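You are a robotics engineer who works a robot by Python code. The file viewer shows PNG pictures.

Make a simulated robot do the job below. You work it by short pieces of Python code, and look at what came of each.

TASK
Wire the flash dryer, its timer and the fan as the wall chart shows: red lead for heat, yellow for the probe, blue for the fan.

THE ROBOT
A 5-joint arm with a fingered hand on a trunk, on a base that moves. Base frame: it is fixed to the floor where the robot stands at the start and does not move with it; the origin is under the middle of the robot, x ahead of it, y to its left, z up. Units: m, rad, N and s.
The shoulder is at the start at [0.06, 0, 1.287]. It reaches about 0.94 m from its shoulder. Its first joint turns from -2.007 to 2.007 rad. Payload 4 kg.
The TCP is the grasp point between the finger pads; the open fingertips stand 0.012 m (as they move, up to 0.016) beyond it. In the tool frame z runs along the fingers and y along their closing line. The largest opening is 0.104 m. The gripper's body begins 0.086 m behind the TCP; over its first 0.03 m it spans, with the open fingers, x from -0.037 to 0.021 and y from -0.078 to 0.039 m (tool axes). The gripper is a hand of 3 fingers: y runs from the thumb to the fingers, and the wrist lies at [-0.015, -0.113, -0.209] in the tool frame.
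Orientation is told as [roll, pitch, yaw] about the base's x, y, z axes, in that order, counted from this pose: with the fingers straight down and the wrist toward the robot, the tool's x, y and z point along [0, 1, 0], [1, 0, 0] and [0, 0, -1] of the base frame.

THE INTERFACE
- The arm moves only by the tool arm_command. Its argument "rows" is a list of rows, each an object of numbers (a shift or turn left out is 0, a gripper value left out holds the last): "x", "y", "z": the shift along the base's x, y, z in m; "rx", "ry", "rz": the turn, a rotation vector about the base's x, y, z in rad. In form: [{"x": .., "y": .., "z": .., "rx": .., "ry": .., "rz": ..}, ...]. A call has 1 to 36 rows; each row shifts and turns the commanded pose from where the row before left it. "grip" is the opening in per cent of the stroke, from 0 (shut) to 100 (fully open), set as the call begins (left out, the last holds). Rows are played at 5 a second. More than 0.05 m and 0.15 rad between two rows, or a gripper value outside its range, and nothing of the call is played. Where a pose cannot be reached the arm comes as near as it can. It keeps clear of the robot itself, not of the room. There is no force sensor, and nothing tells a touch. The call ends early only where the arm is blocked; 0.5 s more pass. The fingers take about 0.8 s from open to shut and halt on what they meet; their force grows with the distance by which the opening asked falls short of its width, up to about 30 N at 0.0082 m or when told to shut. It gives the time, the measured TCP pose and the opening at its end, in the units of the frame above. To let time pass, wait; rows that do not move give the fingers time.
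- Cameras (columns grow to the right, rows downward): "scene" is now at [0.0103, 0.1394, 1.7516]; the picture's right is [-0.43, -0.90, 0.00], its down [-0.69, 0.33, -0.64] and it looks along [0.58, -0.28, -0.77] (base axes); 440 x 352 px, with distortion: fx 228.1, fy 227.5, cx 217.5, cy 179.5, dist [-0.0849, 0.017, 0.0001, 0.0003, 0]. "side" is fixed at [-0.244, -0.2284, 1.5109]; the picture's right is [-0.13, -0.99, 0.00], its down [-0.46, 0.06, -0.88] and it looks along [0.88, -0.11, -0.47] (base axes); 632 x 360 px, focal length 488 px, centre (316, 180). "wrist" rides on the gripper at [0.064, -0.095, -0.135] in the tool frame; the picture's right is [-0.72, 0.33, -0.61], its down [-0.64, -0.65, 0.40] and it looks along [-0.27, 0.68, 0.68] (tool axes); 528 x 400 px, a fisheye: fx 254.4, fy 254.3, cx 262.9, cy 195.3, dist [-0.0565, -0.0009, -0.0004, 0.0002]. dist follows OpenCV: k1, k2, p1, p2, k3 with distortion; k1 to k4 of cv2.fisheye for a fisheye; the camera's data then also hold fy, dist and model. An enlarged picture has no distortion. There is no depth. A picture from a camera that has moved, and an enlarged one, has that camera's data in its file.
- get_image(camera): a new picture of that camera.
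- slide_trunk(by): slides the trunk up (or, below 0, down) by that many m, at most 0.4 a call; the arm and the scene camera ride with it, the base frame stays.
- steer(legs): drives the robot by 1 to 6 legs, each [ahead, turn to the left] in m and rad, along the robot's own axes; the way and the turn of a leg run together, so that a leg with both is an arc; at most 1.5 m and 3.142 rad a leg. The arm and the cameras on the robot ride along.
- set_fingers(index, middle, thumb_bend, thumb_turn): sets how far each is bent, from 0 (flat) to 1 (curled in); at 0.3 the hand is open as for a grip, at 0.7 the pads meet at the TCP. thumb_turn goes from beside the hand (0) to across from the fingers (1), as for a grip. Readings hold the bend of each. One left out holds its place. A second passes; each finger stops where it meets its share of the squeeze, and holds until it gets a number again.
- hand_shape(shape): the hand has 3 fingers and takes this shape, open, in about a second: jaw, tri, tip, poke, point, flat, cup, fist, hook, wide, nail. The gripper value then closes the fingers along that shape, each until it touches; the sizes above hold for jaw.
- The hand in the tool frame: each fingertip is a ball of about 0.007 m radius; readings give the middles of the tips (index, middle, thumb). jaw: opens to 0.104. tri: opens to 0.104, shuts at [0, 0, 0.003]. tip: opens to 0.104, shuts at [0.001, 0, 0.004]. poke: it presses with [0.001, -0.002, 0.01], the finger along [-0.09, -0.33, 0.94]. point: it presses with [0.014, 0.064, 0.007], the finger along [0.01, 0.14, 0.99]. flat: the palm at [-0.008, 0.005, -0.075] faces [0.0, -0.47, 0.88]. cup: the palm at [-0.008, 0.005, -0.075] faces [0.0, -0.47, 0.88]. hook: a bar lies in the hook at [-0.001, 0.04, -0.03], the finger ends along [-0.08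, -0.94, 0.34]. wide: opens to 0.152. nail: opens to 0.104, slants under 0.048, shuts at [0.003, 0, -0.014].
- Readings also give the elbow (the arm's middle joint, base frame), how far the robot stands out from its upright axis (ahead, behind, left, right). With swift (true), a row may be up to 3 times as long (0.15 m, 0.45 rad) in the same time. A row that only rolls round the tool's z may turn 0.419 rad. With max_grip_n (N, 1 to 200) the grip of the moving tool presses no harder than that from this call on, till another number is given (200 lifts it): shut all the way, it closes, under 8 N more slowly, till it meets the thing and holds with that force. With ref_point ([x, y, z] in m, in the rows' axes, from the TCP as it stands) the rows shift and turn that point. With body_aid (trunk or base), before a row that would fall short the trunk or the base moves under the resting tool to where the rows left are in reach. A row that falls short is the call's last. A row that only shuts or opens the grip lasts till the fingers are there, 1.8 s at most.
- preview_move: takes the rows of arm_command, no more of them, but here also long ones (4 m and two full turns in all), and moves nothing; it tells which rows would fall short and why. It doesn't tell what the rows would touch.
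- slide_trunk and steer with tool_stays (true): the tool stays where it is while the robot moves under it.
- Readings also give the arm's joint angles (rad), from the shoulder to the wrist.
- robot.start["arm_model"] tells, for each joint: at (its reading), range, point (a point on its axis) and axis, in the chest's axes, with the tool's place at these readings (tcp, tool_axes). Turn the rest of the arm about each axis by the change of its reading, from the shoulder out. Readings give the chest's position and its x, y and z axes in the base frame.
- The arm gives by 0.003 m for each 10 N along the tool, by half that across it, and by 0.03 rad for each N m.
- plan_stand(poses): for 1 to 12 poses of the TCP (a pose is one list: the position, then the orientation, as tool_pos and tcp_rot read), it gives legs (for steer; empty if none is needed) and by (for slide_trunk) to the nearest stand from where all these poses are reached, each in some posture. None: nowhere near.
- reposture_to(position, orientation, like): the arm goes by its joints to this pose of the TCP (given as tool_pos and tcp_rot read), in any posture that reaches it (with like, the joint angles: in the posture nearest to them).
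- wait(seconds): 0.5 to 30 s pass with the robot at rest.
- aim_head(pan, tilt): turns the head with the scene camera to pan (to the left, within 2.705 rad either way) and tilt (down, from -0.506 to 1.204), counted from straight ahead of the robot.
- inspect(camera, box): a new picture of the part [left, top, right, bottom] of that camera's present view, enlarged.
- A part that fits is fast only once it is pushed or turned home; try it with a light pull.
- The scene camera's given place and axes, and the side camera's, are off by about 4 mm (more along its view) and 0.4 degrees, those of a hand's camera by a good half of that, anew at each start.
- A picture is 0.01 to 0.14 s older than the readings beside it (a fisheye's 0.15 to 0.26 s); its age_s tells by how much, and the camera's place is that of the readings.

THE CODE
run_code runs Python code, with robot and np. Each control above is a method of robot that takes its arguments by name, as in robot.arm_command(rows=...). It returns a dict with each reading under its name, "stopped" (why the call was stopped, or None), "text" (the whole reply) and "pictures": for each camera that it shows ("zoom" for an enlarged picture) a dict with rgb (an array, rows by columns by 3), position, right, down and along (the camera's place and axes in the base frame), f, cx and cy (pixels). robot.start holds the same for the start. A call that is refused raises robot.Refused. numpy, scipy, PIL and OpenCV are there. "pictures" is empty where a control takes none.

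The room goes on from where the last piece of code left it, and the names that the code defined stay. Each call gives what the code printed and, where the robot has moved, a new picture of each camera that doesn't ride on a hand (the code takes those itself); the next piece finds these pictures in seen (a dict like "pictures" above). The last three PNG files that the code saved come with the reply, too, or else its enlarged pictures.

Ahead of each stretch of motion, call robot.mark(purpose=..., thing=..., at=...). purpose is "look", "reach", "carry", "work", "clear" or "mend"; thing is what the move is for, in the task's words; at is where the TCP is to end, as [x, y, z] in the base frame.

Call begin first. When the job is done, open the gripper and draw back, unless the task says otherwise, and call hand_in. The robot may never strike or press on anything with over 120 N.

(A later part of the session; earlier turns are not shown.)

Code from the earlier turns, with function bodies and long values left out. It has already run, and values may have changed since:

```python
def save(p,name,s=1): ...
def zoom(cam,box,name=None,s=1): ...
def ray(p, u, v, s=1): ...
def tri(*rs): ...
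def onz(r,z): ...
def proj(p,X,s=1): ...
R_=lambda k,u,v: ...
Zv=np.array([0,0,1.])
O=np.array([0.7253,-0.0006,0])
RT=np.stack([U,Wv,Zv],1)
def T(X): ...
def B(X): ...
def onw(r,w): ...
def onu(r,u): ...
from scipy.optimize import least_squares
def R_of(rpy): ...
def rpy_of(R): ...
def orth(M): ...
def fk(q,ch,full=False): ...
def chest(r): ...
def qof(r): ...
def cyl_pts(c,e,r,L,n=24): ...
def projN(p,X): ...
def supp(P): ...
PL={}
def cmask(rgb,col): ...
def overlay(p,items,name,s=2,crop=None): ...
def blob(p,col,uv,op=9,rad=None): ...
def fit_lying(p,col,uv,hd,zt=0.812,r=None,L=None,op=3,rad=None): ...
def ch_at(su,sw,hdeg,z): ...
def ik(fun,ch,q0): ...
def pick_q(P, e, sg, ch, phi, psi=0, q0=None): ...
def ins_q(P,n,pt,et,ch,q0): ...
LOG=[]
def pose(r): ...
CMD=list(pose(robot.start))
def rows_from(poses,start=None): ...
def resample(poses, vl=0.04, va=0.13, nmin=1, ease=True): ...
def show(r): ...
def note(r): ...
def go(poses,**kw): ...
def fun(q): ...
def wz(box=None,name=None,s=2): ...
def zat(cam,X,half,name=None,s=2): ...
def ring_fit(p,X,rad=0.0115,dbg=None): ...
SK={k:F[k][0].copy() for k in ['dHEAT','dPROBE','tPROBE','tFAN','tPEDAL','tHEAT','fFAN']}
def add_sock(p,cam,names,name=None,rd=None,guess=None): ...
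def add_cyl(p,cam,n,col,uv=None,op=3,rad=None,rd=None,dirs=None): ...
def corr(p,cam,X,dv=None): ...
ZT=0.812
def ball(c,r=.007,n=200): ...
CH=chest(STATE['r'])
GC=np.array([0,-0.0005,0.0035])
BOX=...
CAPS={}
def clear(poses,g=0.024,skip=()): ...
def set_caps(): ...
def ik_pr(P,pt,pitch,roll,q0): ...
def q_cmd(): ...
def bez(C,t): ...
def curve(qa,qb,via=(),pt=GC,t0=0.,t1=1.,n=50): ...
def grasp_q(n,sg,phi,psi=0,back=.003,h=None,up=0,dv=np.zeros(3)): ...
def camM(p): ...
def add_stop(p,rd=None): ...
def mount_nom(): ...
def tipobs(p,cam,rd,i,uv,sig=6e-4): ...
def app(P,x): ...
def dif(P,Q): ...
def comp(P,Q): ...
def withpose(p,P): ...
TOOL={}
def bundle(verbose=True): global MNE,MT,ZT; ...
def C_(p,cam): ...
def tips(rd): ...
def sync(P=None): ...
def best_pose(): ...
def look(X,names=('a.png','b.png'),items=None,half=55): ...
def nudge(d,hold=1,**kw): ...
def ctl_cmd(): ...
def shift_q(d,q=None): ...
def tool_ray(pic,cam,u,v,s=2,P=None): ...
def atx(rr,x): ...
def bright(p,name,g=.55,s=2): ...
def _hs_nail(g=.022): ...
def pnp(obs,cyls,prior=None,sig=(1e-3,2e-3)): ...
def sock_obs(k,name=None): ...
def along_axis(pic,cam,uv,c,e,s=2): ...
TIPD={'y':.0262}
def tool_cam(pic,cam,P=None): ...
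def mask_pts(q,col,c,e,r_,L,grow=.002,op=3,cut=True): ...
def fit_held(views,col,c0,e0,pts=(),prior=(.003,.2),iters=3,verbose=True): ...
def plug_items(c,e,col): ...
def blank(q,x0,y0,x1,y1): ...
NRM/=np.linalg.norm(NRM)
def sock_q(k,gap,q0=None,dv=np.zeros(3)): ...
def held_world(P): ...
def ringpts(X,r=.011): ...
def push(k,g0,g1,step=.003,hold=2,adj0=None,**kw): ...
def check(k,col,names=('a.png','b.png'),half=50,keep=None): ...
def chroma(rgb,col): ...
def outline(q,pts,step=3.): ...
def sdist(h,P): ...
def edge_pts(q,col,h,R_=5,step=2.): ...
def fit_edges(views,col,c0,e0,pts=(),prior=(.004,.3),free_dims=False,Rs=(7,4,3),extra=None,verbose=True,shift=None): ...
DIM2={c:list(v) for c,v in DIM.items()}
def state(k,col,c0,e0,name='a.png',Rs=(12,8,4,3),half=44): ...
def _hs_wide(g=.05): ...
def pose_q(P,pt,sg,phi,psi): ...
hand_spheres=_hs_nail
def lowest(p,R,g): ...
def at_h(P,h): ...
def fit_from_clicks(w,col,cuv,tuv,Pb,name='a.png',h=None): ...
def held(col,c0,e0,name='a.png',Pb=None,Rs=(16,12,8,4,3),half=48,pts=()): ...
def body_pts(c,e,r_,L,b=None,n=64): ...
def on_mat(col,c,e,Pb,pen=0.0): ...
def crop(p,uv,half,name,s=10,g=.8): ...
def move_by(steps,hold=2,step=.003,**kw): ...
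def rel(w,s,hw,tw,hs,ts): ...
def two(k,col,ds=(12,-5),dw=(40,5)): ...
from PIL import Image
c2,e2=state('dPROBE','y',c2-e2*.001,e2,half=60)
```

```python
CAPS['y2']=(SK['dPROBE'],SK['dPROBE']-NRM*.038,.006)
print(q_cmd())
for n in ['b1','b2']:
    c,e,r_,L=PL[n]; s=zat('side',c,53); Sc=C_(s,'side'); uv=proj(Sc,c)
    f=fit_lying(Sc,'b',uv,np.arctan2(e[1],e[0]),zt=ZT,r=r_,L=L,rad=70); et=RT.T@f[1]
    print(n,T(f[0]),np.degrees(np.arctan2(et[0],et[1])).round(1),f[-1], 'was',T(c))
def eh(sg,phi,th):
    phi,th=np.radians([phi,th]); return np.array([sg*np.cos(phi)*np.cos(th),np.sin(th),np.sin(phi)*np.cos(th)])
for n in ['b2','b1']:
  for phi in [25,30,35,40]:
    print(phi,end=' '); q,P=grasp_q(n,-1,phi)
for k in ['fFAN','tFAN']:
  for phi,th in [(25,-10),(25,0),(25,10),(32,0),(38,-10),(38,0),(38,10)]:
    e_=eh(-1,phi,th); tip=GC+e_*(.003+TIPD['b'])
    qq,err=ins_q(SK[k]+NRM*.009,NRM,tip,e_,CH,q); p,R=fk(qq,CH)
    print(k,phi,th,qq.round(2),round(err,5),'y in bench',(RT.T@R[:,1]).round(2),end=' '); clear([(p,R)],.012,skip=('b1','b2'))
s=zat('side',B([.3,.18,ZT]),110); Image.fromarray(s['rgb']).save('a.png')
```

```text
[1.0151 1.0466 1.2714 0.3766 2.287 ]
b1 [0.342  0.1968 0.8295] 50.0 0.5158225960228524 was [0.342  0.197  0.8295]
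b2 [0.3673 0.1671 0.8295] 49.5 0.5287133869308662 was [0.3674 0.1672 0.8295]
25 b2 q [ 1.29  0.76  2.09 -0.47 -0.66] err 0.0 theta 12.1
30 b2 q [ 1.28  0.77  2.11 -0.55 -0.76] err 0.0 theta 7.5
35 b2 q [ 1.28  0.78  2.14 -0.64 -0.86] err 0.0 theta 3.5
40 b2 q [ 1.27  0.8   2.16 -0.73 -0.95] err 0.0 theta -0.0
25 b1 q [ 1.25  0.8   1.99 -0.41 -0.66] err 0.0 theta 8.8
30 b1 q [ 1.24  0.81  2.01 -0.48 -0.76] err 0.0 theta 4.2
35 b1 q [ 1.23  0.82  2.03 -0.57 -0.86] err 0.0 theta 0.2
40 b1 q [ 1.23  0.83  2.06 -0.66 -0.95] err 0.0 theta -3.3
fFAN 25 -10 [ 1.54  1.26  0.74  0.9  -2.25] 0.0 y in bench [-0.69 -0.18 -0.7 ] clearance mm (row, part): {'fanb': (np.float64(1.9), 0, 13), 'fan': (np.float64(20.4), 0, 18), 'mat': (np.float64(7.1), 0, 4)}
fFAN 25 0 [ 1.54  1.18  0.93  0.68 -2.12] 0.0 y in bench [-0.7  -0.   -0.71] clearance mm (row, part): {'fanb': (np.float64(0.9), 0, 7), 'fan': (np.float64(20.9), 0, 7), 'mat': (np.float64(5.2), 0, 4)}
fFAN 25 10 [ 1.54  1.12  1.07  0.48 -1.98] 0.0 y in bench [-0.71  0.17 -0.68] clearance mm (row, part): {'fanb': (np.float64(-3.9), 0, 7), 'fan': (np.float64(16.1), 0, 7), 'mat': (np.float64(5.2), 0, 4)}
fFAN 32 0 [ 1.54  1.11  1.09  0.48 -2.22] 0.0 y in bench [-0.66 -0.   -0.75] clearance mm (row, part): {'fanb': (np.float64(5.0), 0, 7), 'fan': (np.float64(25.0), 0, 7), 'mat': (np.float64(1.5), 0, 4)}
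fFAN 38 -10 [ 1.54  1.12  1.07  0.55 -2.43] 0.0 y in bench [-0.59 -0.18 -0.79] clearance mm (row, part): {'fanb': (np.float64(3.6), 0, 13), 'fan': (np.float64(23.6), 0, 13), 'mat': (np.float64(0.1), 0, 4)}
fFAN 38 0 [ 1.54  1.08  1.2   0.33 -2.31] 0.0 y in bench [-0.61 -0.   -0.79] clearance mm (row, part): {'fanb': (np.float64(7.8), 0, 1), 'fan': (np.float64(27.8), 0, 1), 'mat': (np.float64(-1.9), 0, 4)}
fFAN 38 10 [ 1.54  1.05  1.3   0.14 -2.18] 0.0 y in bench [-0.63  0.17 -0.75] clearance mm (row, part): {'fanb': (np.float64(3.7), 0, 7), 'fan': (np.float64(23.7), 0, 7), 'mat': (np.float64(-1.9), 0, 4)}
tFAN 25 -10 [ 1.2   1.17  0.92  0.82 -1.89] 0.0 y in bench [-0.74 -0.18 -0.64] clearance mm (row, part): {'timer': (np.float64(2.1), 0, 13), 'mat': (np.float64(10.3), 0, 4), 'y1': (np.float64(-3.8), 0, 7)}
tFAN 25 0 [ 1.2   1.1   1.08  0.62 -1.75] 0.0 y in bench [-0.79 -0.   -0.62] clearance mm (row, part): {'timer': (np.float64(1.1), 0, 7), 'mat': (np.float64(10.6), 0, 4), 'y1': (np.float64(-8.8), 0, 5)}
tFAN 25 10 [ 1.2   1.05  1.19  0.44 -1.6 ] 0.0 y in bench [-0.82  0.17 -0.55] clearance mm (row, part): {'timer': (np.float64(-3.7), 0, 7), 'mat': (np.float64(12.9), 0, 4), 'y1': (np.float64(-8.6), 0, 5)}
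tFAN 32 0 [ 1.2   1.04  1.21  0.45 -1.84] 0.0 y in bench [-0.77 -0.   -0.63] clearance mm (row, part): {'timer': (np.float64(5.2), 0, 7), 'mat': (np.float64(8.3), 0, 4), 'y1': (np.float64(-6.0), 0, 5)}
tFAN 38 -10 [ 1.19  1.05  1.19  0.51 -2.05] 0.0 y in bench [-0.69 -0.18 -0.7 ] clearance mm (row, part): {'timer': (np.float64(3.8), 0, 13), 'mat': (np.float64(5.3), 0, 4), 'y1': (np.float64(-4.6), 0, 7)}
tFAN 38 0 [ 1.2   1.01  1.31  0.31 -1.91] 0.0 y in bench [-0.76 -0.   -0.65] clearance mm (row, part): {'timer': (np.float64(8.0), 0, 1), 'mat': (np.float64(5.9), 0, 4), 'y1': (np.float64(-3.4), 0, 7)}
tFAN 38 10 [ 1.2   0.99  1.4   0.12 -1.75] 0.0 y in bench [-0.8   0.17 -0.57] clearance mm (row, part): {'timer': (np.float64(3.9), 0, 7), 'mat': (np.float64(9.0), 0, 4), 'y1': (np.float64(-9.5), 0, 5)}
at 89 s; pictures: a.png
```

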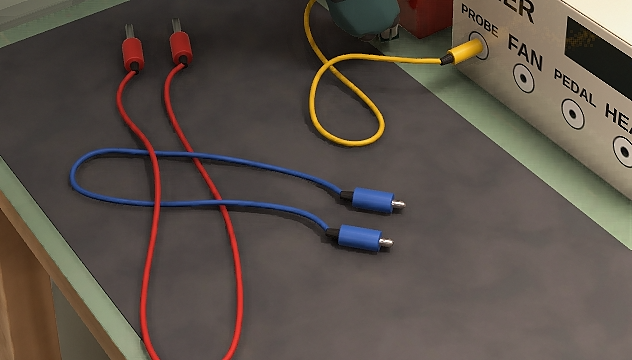

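```python
w=zat('wrist',best_pose()[0]+best_pose()[1]@np.array([-.005,0,-.012]),70); add_stop(w); qw=tool_cam(w,'wrist')
it=[]
for phi in (30,40):
    e_=eh(-1,phi,0); c_=GC+e_*.003+np.array([0,-.002,0]); it+=[body_pts(c_,e_,*DIM2['b']),c_+e_*TIPD['b']]
overlay(qw,it,'a.png')
print(robot.start['arm_model'])
LINKS=[(0,2),(2,3),(3,4),(4,5),(5,6),(7,8),(8,9),(7,10),(10,11),(1,12),(12,13),(13,14),(14,15)]
def dense_hand(g):
    P,rr=hand_spheres(g); PP=[P];RR=[rr]
    for a,b in LINKS:
        for t in (.25,.5,.75): PP.append([P[a]*(1-t)+P[b]*t]); RR.append([rr[a]*(1-t)+rr[b]*t])
    return np.vstack(PP),np.concatenate(RR)
def d_plug(X,face,ax,r_):
    a=(X-face)@ax; rad=np.linalg.norm(X-face-np.outer(a,ax),axis=1)
    d1=np.hypot(np.maximum(rad-r_,0),np.maximum(np.maximum(a-.0275,-a),0))
    d2=np.hypot(np.maximum(rad-.0035,0),np.maximum(np.maximum(a-.040,.0275-a),0))
    return np.minimum(d1,d2)
PH,RH=dense_hand(.012)
def scan(k,sg,shift):
    out=[]
    ch=(CH[0]+RT@np.array([shift,0,0]),CH[1])
    for phi in range(20,50,5):
      for th in (-10,-5,0,5,10):
        for back in (.003,.007):
            e_=eh(sg,phi,th); tip=GC+e_*(back+TIPD['b'])
            qq,err=ins_q(SK[k]+NRM*.009,NRM,tip,e_,ch,np.array([1.2,1.05,1.2,.4,sg*1.9]))
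            if err>1e-5: continue
            p,R=fk(qq,ch); X=p+PH@R.T
            dy=(d_plug(X,SK['tPROBE'],-NRM,.006)-RH).min(); Xb=(X-O)@RT
            dp=np.where(Xb[:,2]<.96,.3495-Xb[:,1]-RH,1).min(); dm=(Xb[:,2]-RH-ZT).min()
            out.append((round(min(dy,dp,dm)*1e3,1),phi,th,back,round(dy*1e3,1),round(dp*1e3,1),round(dm*1e3,1),round(np.degrees(np.arcsin(-R[2,1])))))
    out.sort(reverse=True); print(k,sg,shift); [print('   ',[float(x) for x in o]) for o in out[:4]]
for sh in (0,.15,.3): scan('tFAN',-1,sh)
scan('tFAN',1,0); scan('fFAN',1,0); scan('fFAN',-1,0)
print('side cam',T(C_(s,'side')['position']))
```

```text
{'at': [0.0096, 0.48206, 0.0, 1.65352, 0.0, 0.36024, -0.00785], 'range': [[-1.95477, 1.95477], [-0.31416, 2.70526], [0.0, 0.0], [0.03491, 2.56563], [0.0, 0.0], [-2.00713, 2.00713], [-3.00197, 3.00197]], 'point': [[0.0599, -0.0001, -0.0999], [0.0599, -0.0001, 0.0001], [0.1071, -0.0006, 0.0903], [0.2504, -0.0019, 0.2834], [0.3662, -0.003, 0.2543], [0.5699, -0.005, 0.1252], [0.6121, -0.0054, 0.0693]], 'axis': [[0.0, 0.0001, -1.0], [0.0096, 1.0, 0.0001], [0.0, 0.0, 0.0], [0.0096, 1.0, 0.0001], [0.0, 0.0, 0.0], [0.0096, 1.0, 0.0001], [0.6018, -0.0057, -0.7986]], 'slides': [False, False, False, False, False, False, False], 'tcp': [0.6834, 0.0088, -0.0841], 'tool_axes': [[0.0033, 1.0, -0.0046], [1.0, -0.0033, 0.0], [0.0, -0.0046, -1.0]]}
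tFAN -1 0
    [-2.2, 45.0, 10.0, 0.007, -2.2, 11.9, 6.1, 36.0]
    [-2.2, 45.0, 10.0, 0.003, -2.2, 7.9, 6.0, 36.0]
    [-2.8, 40.0, 5.0, 0.007, -2.8, 12.0, 6.3, 39.0]
    [-2.8, 40.0, 5.0, 0.003, -2.8, 8.0, 6.3, 39.0]
tFAN -1 0.15
    [0.3, 45.0, 0.0, 0.007, 0.3, 12.6, 8.9, 35.0]
    [0.3, 45.0, 0.0, 0.003, 0.3, 8.6, 8.8, 35.0]
    [-0.1, 40.0, 0.0, 0.007, -0.1, 12.5, 10.6, 34.0]
    [-0.6, 35.0, -5.0, 0.007, -0.6, 11.1, 10.6, 36.0]
tFAN -1 0.3
    [3.7, 45.0, -5.0, 0.007, 3.7, 11.4, 12.7, 31.0]
    [2.2, 45.0, -10.0, 0.007, 2.2, 9.1, 10.5, 35.0]
    [1.4, 45.0, -5.0, 0.003, 1.4, 7.4, 12.6, 31.0]
    [1.4, 45.0, -10.0, 0.003, 1.4, 5.1, 10.5, 35.0]
tFAN 1 0
    [12.8, 25.0, 0.0, 0.007, 25.3, 12.9, 12.8, 40.0]
    [11.8, 20.0, 0.0, 0.007, 24.9, 11.8, 13.8, 39.0]
    [11.7, 25.0, -5.0, 0.007, 25.9, 11.7, 12.0, 41.0]
    [11.7, 20.0, -5.0, 0.007, 25.5, 11.7, 13.2, 40.0]
fFAN 1 0
    [11.8, 45.0, 0.0, 0.007, 257.1, 11.8, 17.4, 33.0]
    [11.7, 40.0, 0.0, 0.007, 257.1, 11.7, 18.5, 32.0]
    [11.7, 35.0, 0.0, 0.007, 257.3, 11.7, 19.2, 32.0]
    [11.7, 30.0, 0.0, 0.007, 257.6, 11.7, 19.5, 32.0]
fFAN -1 0
    [5.9, 25.0, -5.0, 0.007, 212.2, 6.8, 5.9, 45.0]
    [5.4, 25.0, -10.0, 0.007, 213.3, 5.4, 7.0, 45.0]
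    [4.4, 30.0, -10.0, 0.007, 213.4, 6.1, 4.4, 47.0]
    [4.4, 25.0, 0.0, 0.007, 211.5, 4.4, 5.2, 45.0]
side cam [ 0.9618 -0.2587  1.5081]
at 89 s; pictures: a.png
```

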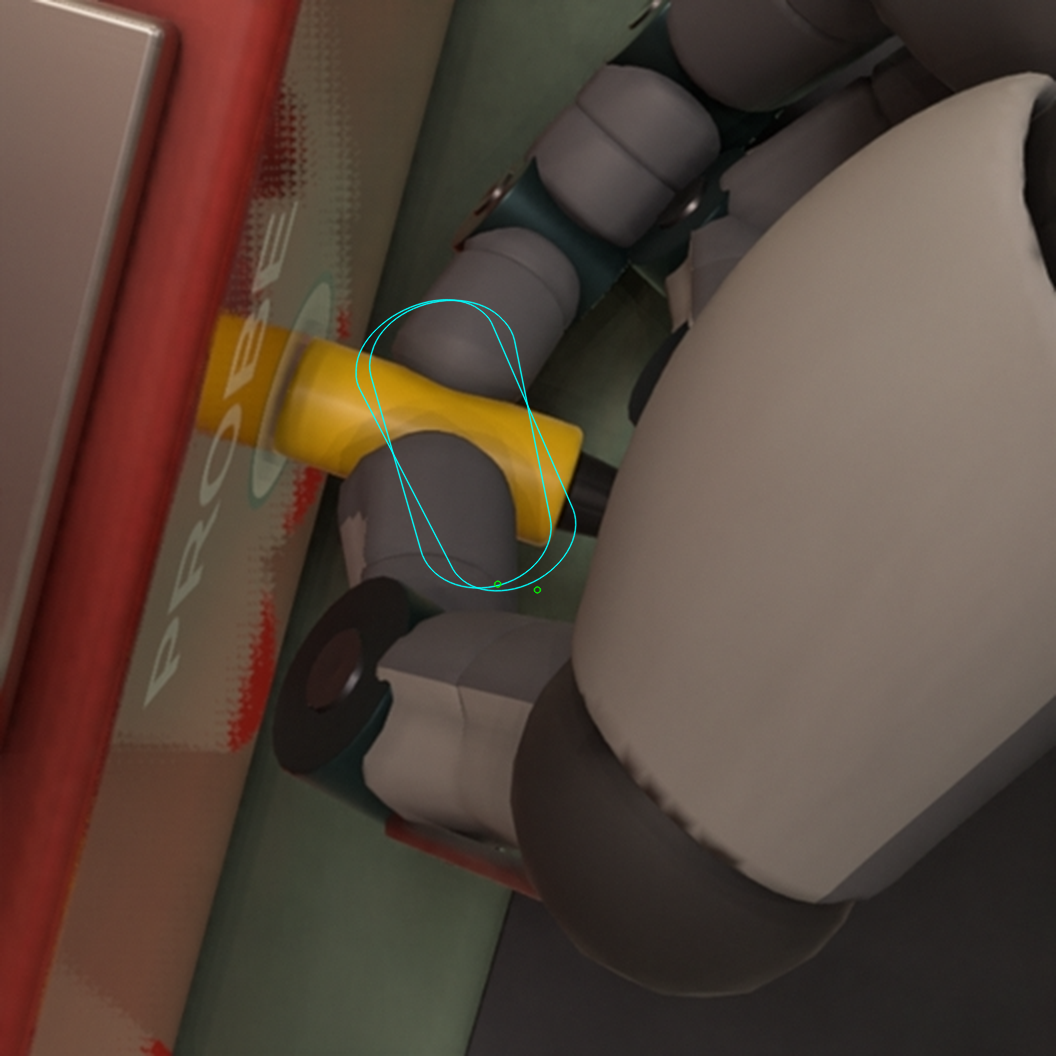

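```python
for l in LOG:
    if 'fingertips' in l:
        p,R=pose(l); tp=[T(p+R@np.array(t)) for t in l['fingertips']]
        print(l['time_s'],l.get('gripper_width'),l.get('bend'),np.round(np.array(l['fingertips'])[[0,2]]*1e3,1).tolist(),'h',round((tp[0][2]-ZT)*1e3,1),round((tp[2][2]-ZT)*1e3,1),'uw',tp[0][:2].round(3),tp[2][:2].round(3))
```

```text
0.9 0.0986 [0.31, 0.9, 0.3, 0.97] [[1.2, 58.1, 3.0], [-0.5, -58.9, 2.3]] h 377.0 378.0 uw [-0.018 -0.   ] [ 0.085 -0.055]
4.8 0.0238 [0.6, 0.93, 0.61, 1.0] [[0.1, 18.8, 3.7], [-0.5, -20.2, 3.3]] h 331.8 333.1 uw [0.633 0.217] [0.606 0.19 ]
9.6 0.0238 [0.6, 0.93, 0.61, 1.0] [[0.1, 18.8, 3.7], [-0.5, -20.2, 3.3]] h 331.9 333.1 uw [0.297 0.168] [0.276 0.135]
12.2 0.0238 [0.6, 0.93, 0.61, 1.0] [[0.1, 18.8, 3.7], [-0.5, -20.2, 3.3]] h 166.7 167.9 uw [0.296 0.168] [0.275 0.135]
14.5 0.0238 [0.6, 0.93, 0.61, 1.0] [[0.1, 18.8, 3.7], [-0.5, -20.2, 3.3]] h 33.5 33.4 uw [0.072 0.311] [0.063 0.273]
15.8 0.0245 [0.6, 0.93, 0.61, 1.0] [[0.1, 18.8, 3.7], [-0.5, -20.2, 3.3]] h 8.7 8.6 uw [0.07  0.317] [0.061 0.28 ]
16.7 0.0238 [0.6, 0.93, 0.61, 1.0] [[0.1, 18.8, 3.7], [0.9, -18.4, 3.8]] h 6.0 6.3 uw [0.071 0.315] [0.061 0.279]
17.8 0.0087 [0.62, 0.93, 0.69, 1.0] [[-0.1, 16.6, 4.7], [1.4, -8.8, 2.7]] h 5.4 7.8 uw [0.071 0.312] [0.064 0.288]
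19.7 0.0 [0.67, 0.93, 0.7, 1.0] [[1.3, 8.1, 4.2], [-0.5, -5.1, 2.8]] h 27.3 27.4 uw [0.071 0.3  ] [0.069 0.286]
21.0 0.0 [0.76, 0.99, 0.72, 1.0] [[4.5, -11.4, -4.1], [-5.9, 7.6, -2.8]] h 42.8 35.9 uw [0.069 0.259] [0.081 0.275]
21.9 0.0955 [0.32, 0.93, 0.33, 1.0] [[0.3, 54.4, 2.9], [-2.3, -52.4, 3.7]] h 34.4 32.3 uw [0.086 0.322] [0.06  0.219]
23.9 0.0222 [0.73, 0.94, 0.5, 1.0] [[2.6, 15.5, -15.4], [2.2, -18.7, -15.5]] h 49.8 49.6 uw [0.087 0.293] [0.078 0.26 ]
26.1 0.0229 [0.72, 0.93, 0.5, 1.0] [[3.0, 17.8, -14.0], [1.9, -18.8, -15.6]] h 14.7 15.6 uw [0.059 0.276] [0.059 0.239]
27.2 0.0229 [0.72, 0.93, 0.5, 1.0] [[0.9, 18.6, -14.2], [1.9, -18.8, -15.6]] h 11.5 12.6 uw [0.062 0.276] [0.06  0.238]
29.1 0.0054 [0.75, 0.98, 0.5, 1.0] [[4.0, 9.4, -12.7], [1.5, -13.0, -14.7]] h 7.2 8.2 uw [0.057 0.265] [0.059 0.243]
30.5 0.0053 [0.75, 0.99, 0.5, 1.0] [[4.0, 9.4, -12.7], [1.5, -13.0, -14.7]] h 28.5 29.5 uw [0.058 0.264] [0.06  0.242]
35.0 0.0053 [0.75, 0.99, 0.5, 1.0] [[4.0, 9.4, -12.7], [1.5, -13.0, -14.7]] h 29.4 44.9 uw [0.284 0.313] [0.268 0.31 ]
36.5 0.0052 [0.75, 0.99, 0.5, 1.0] [[4.0, 9.4, -12.7], [1.5, -13.0, -14.7]] h 29.7 45.2 uw [0.284 0.323] [0.268 0.321]
37.8 0.0045 [0.75, 0.99, 0.5, 1.0] [[2.7, 8.6, -12.6], [1.5, -13.0, -14.7]] h 32.1 47.5 uw [0.283 0.332] [0.268 0.331]
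38.7 0.0041 [0.75, 1.0, 0.5, 1.0] [[3.0, 8.0, -12.2], [1.5, -13.0, -14.7]] h 32.2 47.4 uw [0.282 0.333] [0.268 0.331]
39.5 0.0041 [0.75, 1.0, 0.5, 1.0] [[3.0, 8.0, -12.2], [1.5, -13.0, -14.7]] h 30.6 45.8 uw [0.283 0.335] [0.268 0.334]
40.4 0.0037 [0.75, 1.0, 0.5, 1.0] [[3.0, 8.0, -12.2], [1.5, -13.0, -14.7]] h 32.4 47.6 uw [0.282 0.337] [0.268 0.335]
41.7 0.0162 [0.72, 0.95, 0.5, 1.0] [[2.3, 15.9, -13.4], [2.3, -16.1, -14.8]] h 27.6 49.7 uw [0.289 0.324] [0.265 0.325]
43.0 0.0055 [0.75, 0.97, 0.5, 1.0] [[4.0, 9.0, -13.0], [1.6, -13.5, -15.3]] h 32.6 48.5 uw [0.284 0.326] [0.267 0.324]
44.4 0.0052 [0.75, 1.0, 0.5, 1.0] [[4.0, 9.0, -13.0], [1.5, -12.1, -15.9]] h 32.5 47.8 uw [0.284 0.333] [0.269 0.331]
45.7 0.0041 [0.75, 1.0, 0.5, 1.0] [[2.8, 8.3, -13.1], [1.5, -12.1, -15.9]] h 33.1 48.2 uw [0.283 0.332] [0.269 0.331]
47.0 0.0036 [0.75, 1.0, 0.5, 1.0] [[3.1, 8.0, -13.4], [1.1, -11.8, -14.5]] h 33.6 46.9 uw [0.283 0.336] [0.269 0.335]
48.2 0.0036 [0.75, 1.0, 0.5, 1.0] [[3.1, 8.0, -13.4], [1.1, -11.8, -14.5]] h 33.6 46.9 uw [0.283 0.336] [0.269 0.335]
49.5 0.0032 [0.75, 1.0, 0.5, 1.0] [[3.1, 8.0, -13.4], [3.3, -12.4, -15.4]] h 33.5 48.4 uw [0.283 0.334] [0.269 0.335]
51.7 0.0216 [0.72, 0.93, 0.5, 1.0] [[2.4, 17.6, -14.0], [2.9, -18.6, -15.4]] h 63.3 87.1 uw [0.291 0.292] [0.264 0.287]
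54.8 0.0526 [0.56, 0.93, 0.38, 1.0] [[-0.3, 32.9, -11.0], [0.4, -33.9, -12.0]] h 35.6 40.2 uw [0.081 0.316] [0.06  0.253]
56.3 0.0526 [0.56, 0.93, 0.38, 1.0] [[-0.3, 32.9, -11.0], [0.4, -33.9, -12.0]] h 8.1 10.6 uw [0.072 0.313] [0.054 0.249]
58.2 0.0212 [0.72, 0.94, 0.5, 1.0] [[2.0, 17.8, -14.1], [1.9, -18.9, -15.6]] h 8.7 10.0 uw [0.066 0.295] [0.058 0.259]
60.2 0.0217 [0.72, 0.93, 0.5, 1.0] [[2.0, 17.8, -14.1], [3.1, -19.5, -15.1]] h 6.2 7.5 uw [0.073 0.297] [0.062 0.261]
61.7 0.0104 [0.75, 0.96, 0.5, 1.0] [[2.8, 9.5, -14.0], [3.5, -14.0, -16.5]] h 5.8 8.2 uw [0.07  0.289] [0.065 0.266]
65.3 0.0254 [0.71, 0.93, 0.5, 1.0] [[2.2, 19.6, -14.2], [2.2, -19.4, -14.8]] h 8.7 9.3 uw [0.071 0.291] [0.064 0.253]
67.2 0.0254 [0.71, 0.93, 0.5, 1.0] [[2.2, 19.6, -14.2], [2.2, -19.4, -14.8]] h 7.6 8.3 uw [0.064 0.291] [0.071 0.253]
68.7 0.0072 [0.75, 0.95, 0.5, 1.0] [[4.0, 6.5, -13.7], [2.7, -15.1, -14.9]] h 7.0 8.0 uw [0.065 0.278] [0.07  0.257]
71.5 0.0062 [0.75, 0.99, 0.5, 1.0] [[4.0, 6.5, -13.7], [2.4, -14.5, -15.2]] h 7.6 7.9 uw [0.069 0.278] [0.066 0.258]
76.0 0.0069 [0.75, 0.99, 0.5, 1.0] [[4.0, 6.5, -13.7], [1.9, -15.1, -15.9]] h 30.9 48.1 uw [0.163 0.312] [0.149 0.31 ]
77.1 0.0071 [0.75, 0.99, 0.5, 1.0] [[4.0, 6.5, -13.7], [1.9, -15.1, -15.9]] h 28.0 45.2 uw [0.158 0.316] [0.145 0.314]
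78.4 0.0045 [0.75, 1.0, 0.5, 1.0] [[5.2, 7.1, -13.1], [1.7, -14.2, -15.6]] h 27.5 44.2 uw [0.162 0.318] [0.148 0.314]
79.5 0.0049 [0.75, 0.99, 0.5, 1.0] [[5.2, 7.1, -13.1], [1.7, -14.2, -15.6]] h 28.1 44.8 uw [0.162 0.323] [0.148 0.319]
80.6 0.0037 [0.75, 1.0, 0.5, 1.0] [[5.2, 7.1, -13.1], [1.7, -14.2, -15.6]] h 31.4 48.1 uw [0.163 0.323] [0.15 0.32]
81.9 0.0019 [0.75, 1.0, 0.5, 1.0] [[3.2, 7.3, -11.5], [1.4, -14.2, -14.7]] h 29.7 47.5 uw [0.161 0.323] [0.149 0.32 ]
83.6 0.0008 [0.75, 1.0, 0.5, 1.0] [[4.2, 6.3, -12.1], [1.7, -12.9, -14.5]] h 29.3 44.6 uw [0.162 0.328] [0.15  0.326]
85.1 0.0018 [0.75, 1.0, 0.5, 1.0] [[4.5, 5.8, -13.3], [0.4, -12.9, -14.9]] h 31.9 45.8 uw [0.163 0.335] [0.15  0.331]
86.7 0.0018 [0.75, 1.0, 0.5, 1.0] [[4.5, 5.8, -13.3], [0.4, -12.9, -14.9]] h 32.4 46.3 uw [0.162 0.335] [0.149 0.332]
88.4 0.0018 [0.75, 1.0, 0.5, 1.0] [[4.2, 7.6, -12.2], [1.0, -13.5, -14.2]] h 29.7 46.0 uw [0.162 0.334] [0.148 0.331]
89.4 0.0003 [0.75, 1.0, 0.5, 1.0] [[4.2, 7.6, -12.2], [1.9, -13.2, -13.8]] h 30.2 46.3 uw [0.161 0.334] [0.148 0.332]
at 89 s; pictures: none, as the robot has not moved
```

```python
for n in ['b1','b2']:
    c,e,r_,L=PL[n]; s=zat('side',c,53); Sc=C_(s,'side'); f=fit_lying(Sc,'b',proj(Sc,c),np.arctan2(e[1],e[0]),zt=ZT,r=r_,L=L,rad=70); PL[n]=(f[0],f[1],r_,L)
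set_caps(); CAPS['y1']=(SK['tPROBE'],SK['tPROBE']-NRM*.038,.006); CAPS['y2']=(SK['dPROBE'],SK['dPROBE']-NRM*.038,.006)
def hd(left):  # unit vector, degrees left of w
    a=np.radians(left); return RT@np.array([-np.sin(a),np.cos(a),0])
def turn_q(P,left,pitch):
    n=hd(left)
    def fun(p,R): return np.r_[p+R@GC-P,.2*(R[:,1]@n)]
    d=CH[1].T@(P-CH[0]); q0=np.array([-np.arctan2(d[1],d[0]-.06),1.,1.6,.5,-2.5])
    o=least_squares(lambda q:np.r_[fun(*fk(q,CH)),.3*(q[1:4].sum()-pitch)],q0); return o.x
for P,left in [(B([.50,.20,ZT+.015]),51),(B([.37,.225,ZT+.015]),64)]:
  for pitch in (2.95,3.14,3.3,3.45):
    q=turn_q(P,left,pitch); p,R=fk(q,CH); ew=RT.T@R@eh(-1,33,0)
    print(q.round(2),'psi',np.degrees(np.arcsin(-R[2,1])).round(1),'plug',ew.round(2),end=' '); clear([(p,R)],.025,skip=('b1','b2'))
# second grips
for P,left in [(B([.50,.20,ZT+.007]),51),(B([.37,.225,ZT+.007]),64)]:
  for phi in (15,22,28,35):
    q=pose_q(P,GC,1,phi,0); p,R=fk(q,CH); y=RT.T@R[:,1]; print(phi,q.round(2),'plug left of w',(90-np.degrees(np.arctan2(y[0],y[1]))).round(1),end=' '); clear([(p,R)],.025,skip=('b1','b2'))
```

```text
[ 1.48  0.86  1.66  0.44 -2.73] psi 46.9 plug [-0.49  0.82 -0.31] clearance mm (row, part): {'mat': (np.float64(-9.0), 0, 4)}
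[ 1.48  0.93  1.46  0.74 -2.66] psi 37.1 plug [-0.45  0.78 -0.43] clearance mm (row, part): {'mat': (np.float64(-9.0), 0, 4)}
[ 1.48  1.03  1.27  1.01 -2.6 ] psi 29.1 plug [-0.42  0.73 -0.54] clearance mm (row, part): {'mat': (np.float64(-3.9), 0, 4)}
[ 1.48  1.14  1.05  1.26 -2.56] psi 21.7 plug [-0.41  0.66 -0.64] clearance mm (row, part): {'mat': (np.float64(1.7), 0, 2)}
[ 1.26  0.87  1.62  0.46 -2.73] psi 46.9 plug [-0.66  0.69 -0.31] clearance mm (row, part): {'mat': (np.float64(-9.0), 0, 4)}
[ 1.26  0.95  1.42  0.77 -2.66] psi 37.1 plug [-0.61  0.66 -0.43] clearance mm (row, part): {'mat': (np.float64(-9.0), 0, 4)}
[ 1.26  1.05  1.22  1.03 -2.6 ] psi 29.1 plug [-0.57  0.61 -0.54] clearance mm (row, part): {'mat': (np.float64(-3.9), 0, 4)}
[ 1.25  1.17  0.99  1.29 -2.56] psi 21.7 plug [-0.54  0.55 -0.64] clearance mm (row, part): {'mat': (np.float64(1.7), 0, 2)}
15 [ 1.58  0.83  1.9  -0.28  0.42] plug left of w 54.5 clearance mm (row, part): {'mat': (np.float64(2.2), 0, 12)}
22 [ 1.58  0.84  1.94 -0.37  0.59] plug left of w 46.8 clearance mm (row, part): {'mat': (np.float64(1.9), 0, 12)}
28 [ 1.58  0.86  1.97 -0.47  0.72] plug left of w 41.1 clearance mm (row, part): {'mat': (np.float64(1.7), 0, 12)}
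35 [ 1.59  0.88  2.   -0.59  0.86] plug left of w 35.7 clearance mm (row, part): {'mat': (np.float64(1.4), 0, 12)}
15 [ 1.35  0.85  1.87 -0.26  0.42] plug left of w 67.5 clearance mm (row, part): {'mat': (np.float64(2.2), 0, 12)}
22 [ 1.35  0.85  1.91 -0.36  0.59] plug left of w 59.8 clearance mm (row, part): {'mat': (np.float64(1.9), 0, 12)}
28 [ 1.36  0.87  1.94 -0.45  0.72] plug left of w 54.2 clearance mm (row, part): {'mat': (np.float64(1.7), 0, 12)}
35 [ 1.36  0.89  1.97 -0.57  0.86] plug left of w 48.7 clearance mm (row, part): {'mat': (np.float64(1.4), 0, 12)}
at 89 s; pictures: 406_zoom.png, 408_zoom.png
```

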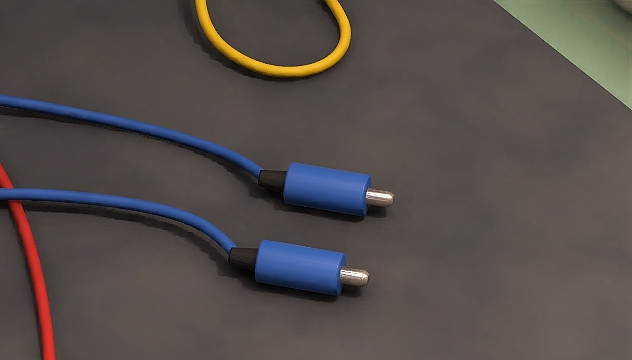

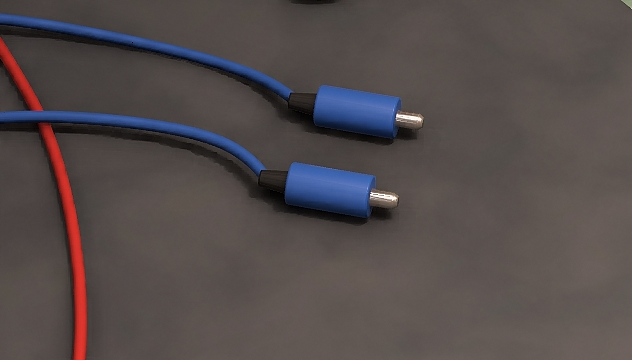

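```python
r=move_by([[.0003,.0028,0]],hold=0,step=.003)
q=q_cmd(); p,R=fk(q,CH); yb=RT.T@R[:,1]; zb=RT.T@R[:,2]; d0=-yb*.0032+np.array([0,-.0015,0])
P=[fk(shift_q(d0*a,q),CH) for a in (.5,1,1)]+[fk(shift_q(d0-zb*s_+np.array([0,0,h_]),q),CH) for s_,h_ in ((.006,0),(.016,0),(.03,.002),(.042,.008))]
clear(P,.0187,skip=('y2',))
robot.mark(purpose='clear',thing='yellow lead at dryer PROBE',at=list(map(float,P[-1][0])))
r=go(P,grip=18)
s=zat('side',SK['dPROBE']+RT@np.array([.04,-.03,0]),53,'a.png')
w=zat('wrist',SK['dPROBE']-NRM*.015,55,'b.png')
def hs50():
    P,rr=_hs_nail(.022); P=P.copy()
    P[0]=(0,.033,-.011); P[2]=(.002,.041,-.020); P[3]=(.004,.049,-.028); P[4]=(.006,.057,-.036); P[5]=(.01,.044,-.061)
    P[1]=(0,-.034,-.012); P[12]=(0,-.044,-.019); P[13]=(0,-.055,-.027); P[14]=(.002,-.054,-.052); return P,rr
hand_spheres=lambda g=.022: hs50() if g>.045 else _hs_nail(g)
c,e,_,_=PL['b2']; lf=np.cross(Zv,e)
qg,Pg=grasp_q('b2',-1,33,back=.004,h=.0075+.0038,dv=-lf*.018)
qa=shift_q([0,0,.02],qg); q=q_cmd(); p,R=fk(q,CH); Pa=p+R@GC
D=curve(q,qa,via=[Pa+RT@np.array([.03,-.05,.05]),Pg+Zv*.11]); P1=resample(D); print(len(P1)); clear(D,.052)
clear([fk(shift_q([0,0,h_],qg),CH) for h_ in (.02,.01,.005,0)],.052)
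```

```text
{'stopped': None, 'time_s': 89.9, 'gripper_width': 0.0003, 'bend': [0.75, 1.0, 0.5, 1.0], 'joint angles': [1.016, 1.051, 0.0, 1.258, 0.0, 0.389, 2.288]}
tips [[0.0042, 0.0076, -0.0122], [-0.0088, -0.002, -0.0594], [0.0019, -0.0132, -0.0138]]
tcp(u,w,z) [0.1476 0.338  0.8502] off cmd mm [-0.0329 -1.0242  0.0457] mrad [-1.3228  0.9796 -1.4499]
clearance mm (row, part): {'dryer': (np.float64(7.8), 0, 1), 'head': (np.float64(12.1), 0, 21), 'mat': (np.float64(2.5), 0, 4)}
{'stopped': None, 'time_s': 91.8, 'gripper_width': 0.0207, 'bend': [0.72, 0.93, 0.5, 1.0], 'joint angles': [1.04, 0.908, 0.0, 1.433, 0.0, 0.354, 2.285]}
tips [[0.0016, 0.017, -0.0143], [-0.0087, -0.0038, -0.0467], [0.0027, -0.0175, -0.015]]
tcp(u,w,z) [0.1717 0.3153 0.8841] off cmd mm [-0.4165  0.6466  0.3863] mrad [ 0.4325 -1.1461  2.3665]
b2 q [ 1.3   0.75  2.18 -0.63 -0.82] err 0.0 theta 5.4
24
clearance mm (row, part): {'mat': (np.float64(27.4), 49, 12), 'b1': (np.float64(17.7), 49, 2), 'b2': (np.float64(13.4), 49, 0), 'y1': (np.float64(23.4), 5, 4)}
clearance mm (row, part): {'mat': (np.float64(7.4), 3, 12), 'b1': (np.float64(1.3), 3, 3), 'b2': (np.float64(1.9), 3, 0)}
at 92 s; pictures: scene, side, a.png, b.png
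```

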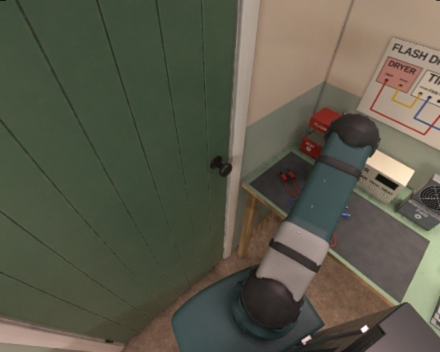

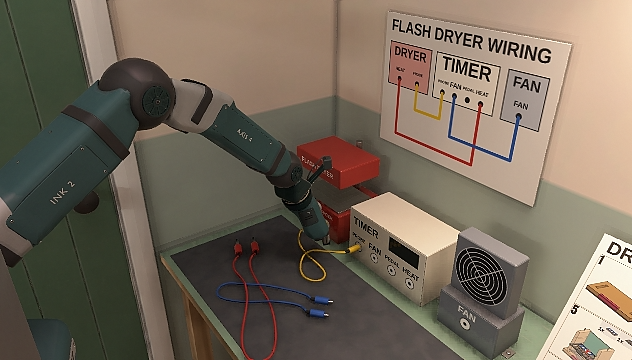

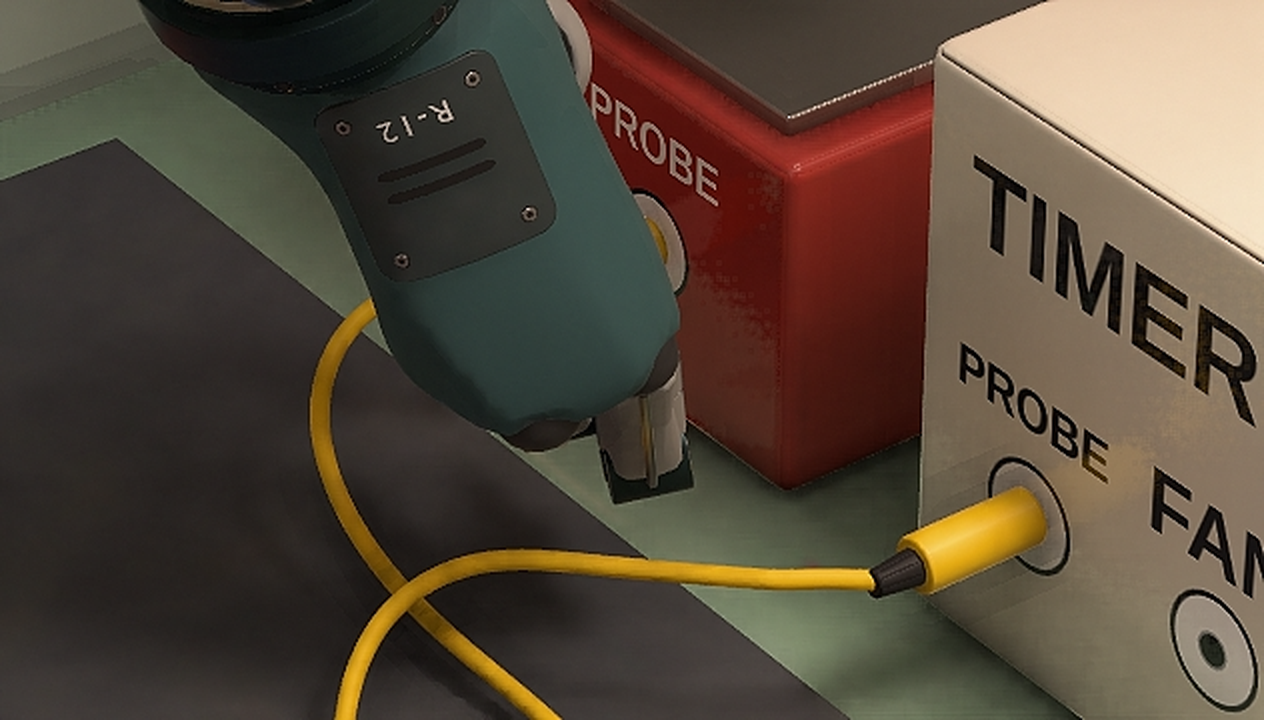

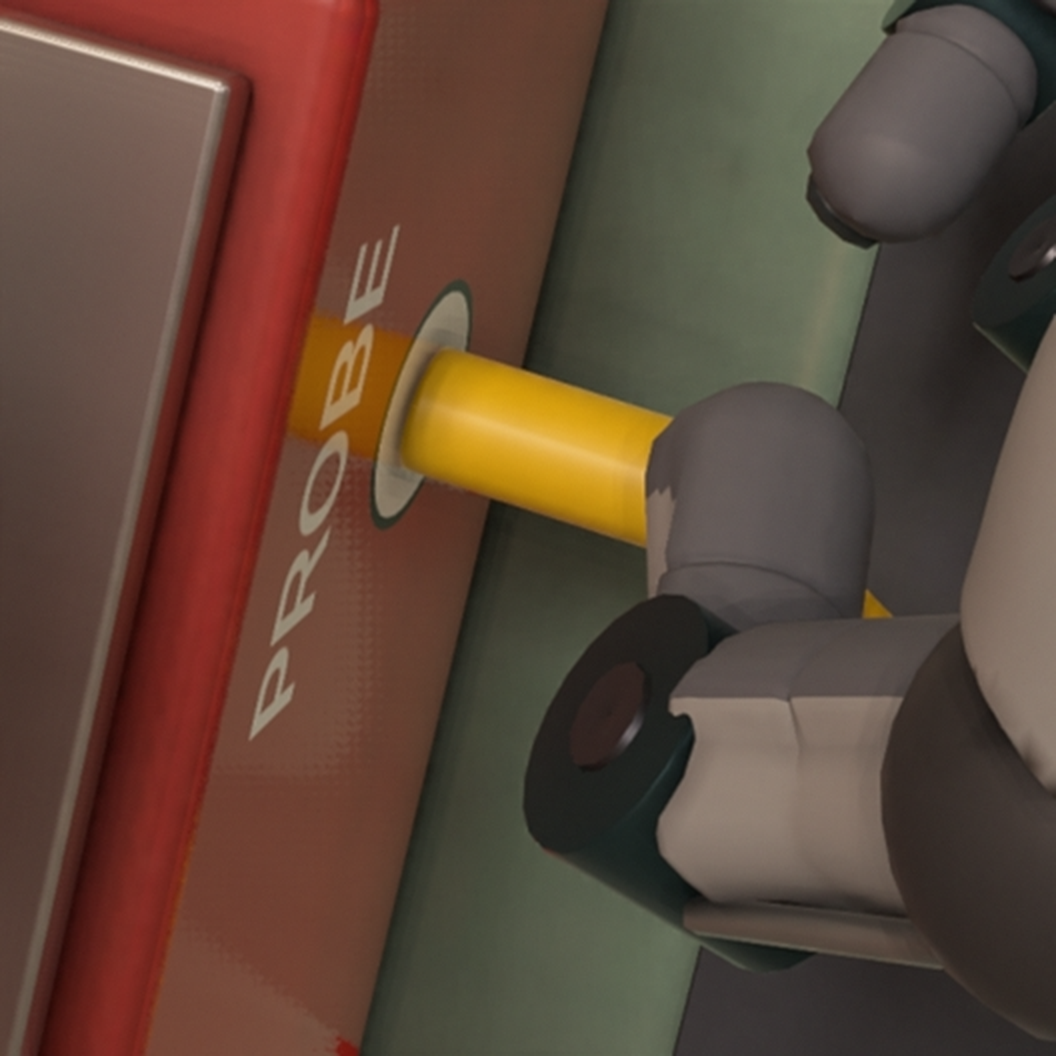

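```python
D=curve(q,qa,via=[Pa+RT@np.array([.01,-.025,.07]),Pg+Zv*.11]); P1=resample(D); print(len(P1)); clear(D,.052)
print([round(((lambda p,R:p+R@hs50()[0][4])(*x))[2],3) for x in P1[:8]])
robot.mark(purpose='reach',thing='blue lead, first plug',at=list(map(float,fk(qg,CH)[0])))
r=go(P1+[P1[-1]],grip=50)
Pb=best_pose(); TOOL[r['time_s']]=Pb
w,s=look(PL['b2'][0]+lf*.012,items=plug_items(*PL['b2'][:2],'b')+plug_items(*PL['b1'][:2],'b'),half=70)
```

```text
25
clearance mm (row, part): {'mat': (np.float64(27.4), 49, 12), 'b1': (np.float64(17.7), 49, 2), 'b2': (np.float64(13.4), 49, 0), 'y1': (np.float64(26.2), 4, 4)}
[np.float64(0.871), np.float64(0.884), np.float64(0.895), np.float64(0.904), np.float64(0.912), np.float64(0.919), np.float64(0.926), np.float64(0.932)]
{'stopped': None, 'time_s': 97.2, 'gripper_width': 0.052, 'bend': [0.56, 0.93, 0.38, 1.0], 'joint angles': [1.3, 0.691, 0.0, 2.197, 0.0, -0.583, -0.82]}
tips [[0.0, 0.0332, -0.0106], [-0.0087, -0.0038, -0.0467], [0.0006, -0.0336, -0.0127]]
tcp(u,w,z) [0.3825 0.1575 0.8432] off cmd mm [-1.153   0.1114  0.5359] mrad [-2.2703  3.2429 -2.5156]
at 97 s; pictures: scene, side, a.png, b.png
```

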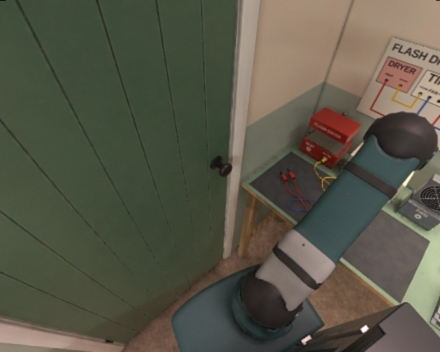

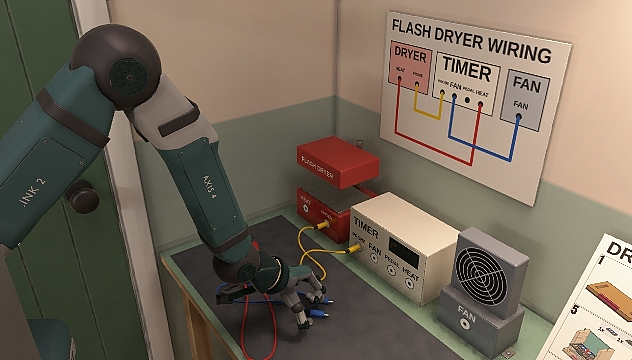

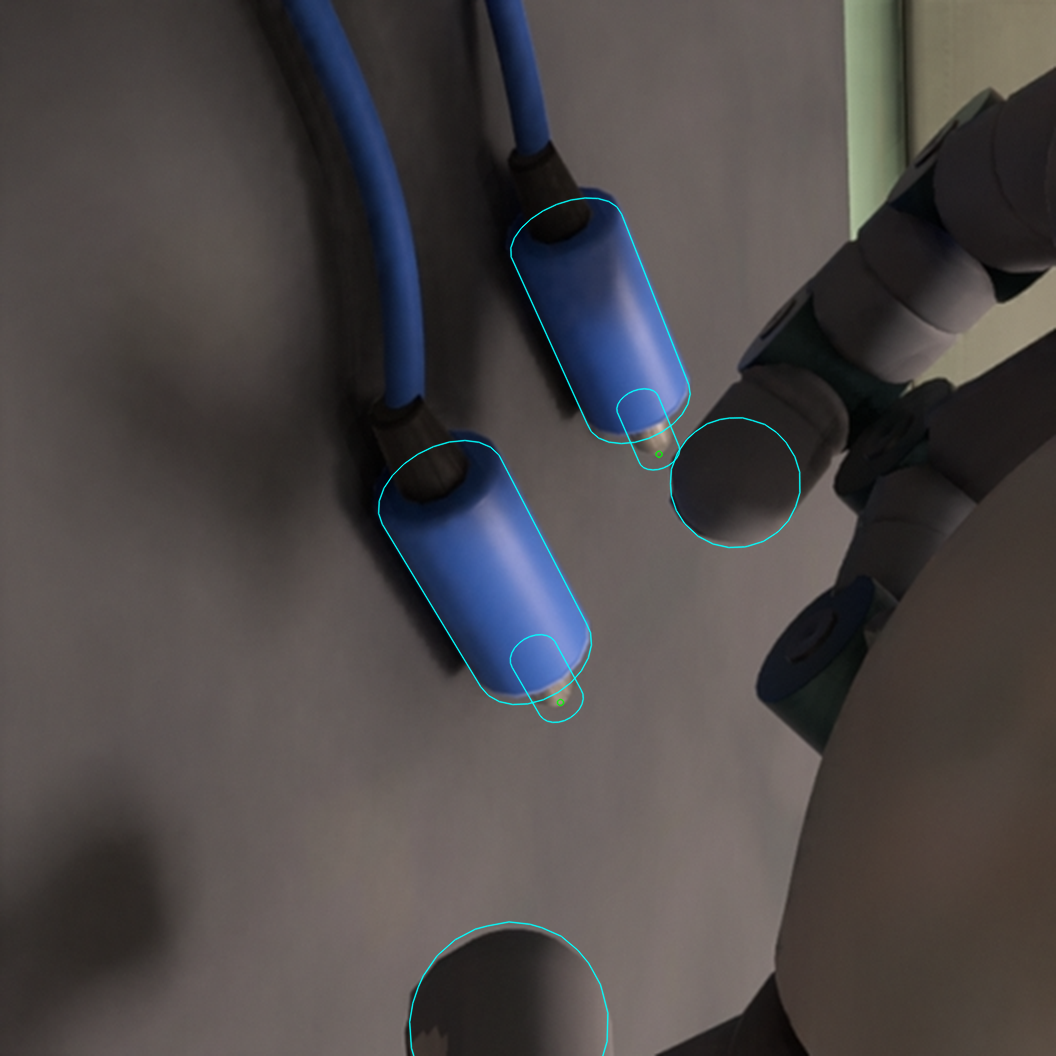

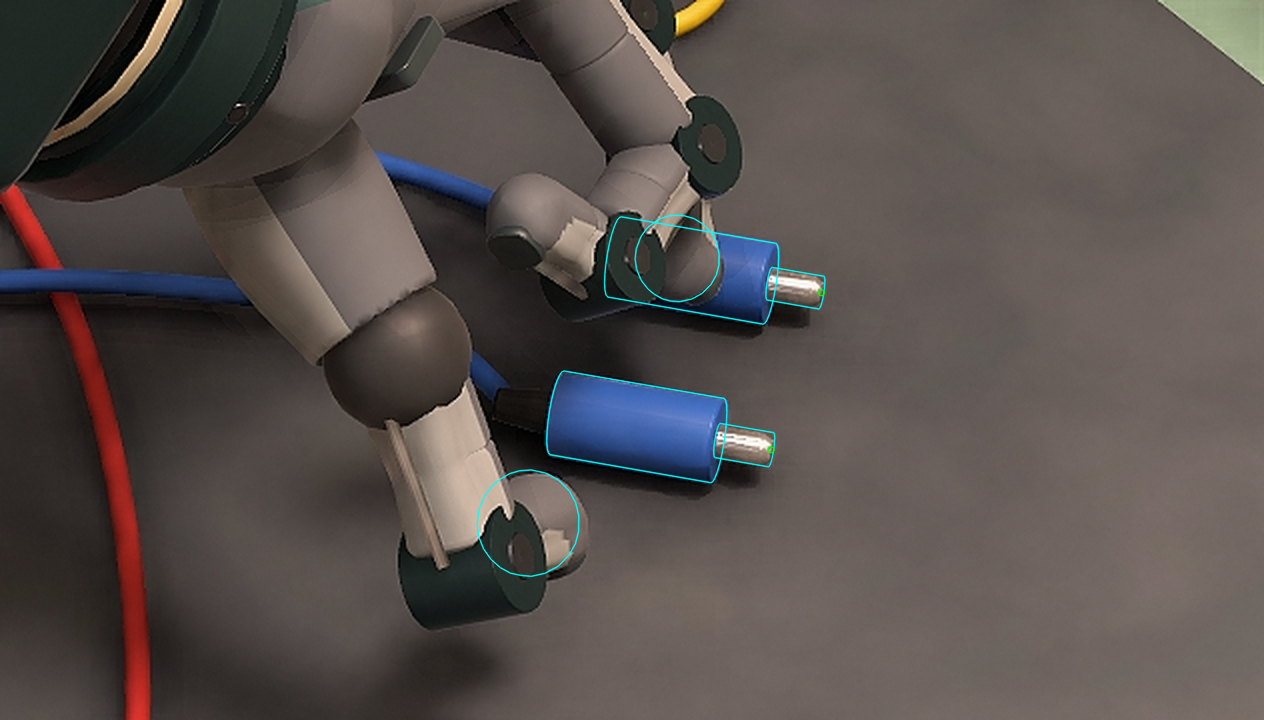

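```python
P=[fk(shift_q([0,0,h_],qg),CH) for h_ in (.012,.005,.001,0)]
r=go(P)
print([round((t[2]-ZT)*1e3,1) for t in tips(r)])
P=[fk(shift_q([0,0,-h_],qg),CH) for h_ in (0,.001,.002,.003,.003,.003)]
r=go(P,grip=24)
Pb=best_pose(); TOOL[r['time_s']]=Pb; print([round((t[2]-ZT)*1e3,1) for t in tips(r)])
w,s=look(Pb[0]+Pb[1]@GC,items=plug_items(*PL['b1'][:2],'b'),half=70)
```

```text
{'stopped': None, 'time_s': 98.4, 'gripper_width': 0.052, 'bend': [0.56, 0.93, 0.38, 1.0], 'joint angles': [1.304, 0.75, 0.0, 2.18, 0.0, -0.627, -0.82]}
tips [[0.0, 0.0332, -0.0106], [-0.0087, -0.0038, -0.0467], [0.0006, -0.0336, -0.0127]]
tcp(u,w,z) [0.3848 0.1567 0.8231] off cmd mm [ 1.1503 -0.6727  0.4359] mrad [-0.549   0.7859 -4.5121]
[np.float64(9.2), np.float64(44.3), np.float64(10.7)]
{'stopped': None, 'time_s': 100.5, 'gripper_width': 0.0251, 'bend': [0.71, 0.93, 0.5, 1.0], 'joint angles': [1.304, 0.761, 0.0, 2.176, 0.0, -0.632, -0.82]}
tips [[0.0021, 0.0202, -0.0135], [-0.0087, -0.0038, -0.0467], [0.0034, -0.0207, -0.0152]]
tcp(u,w,z) [0.3841 0.1573 0.8199] off cmd mm [ 0.4523 -0.0704  0.2359] mrad [-0.549   0.7859 -4.5116]
[np.float64(7.7), np.float64(41.5), np.float64(8.5)]
at 101 s; pictures: scene, side, a.png, b.png
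```

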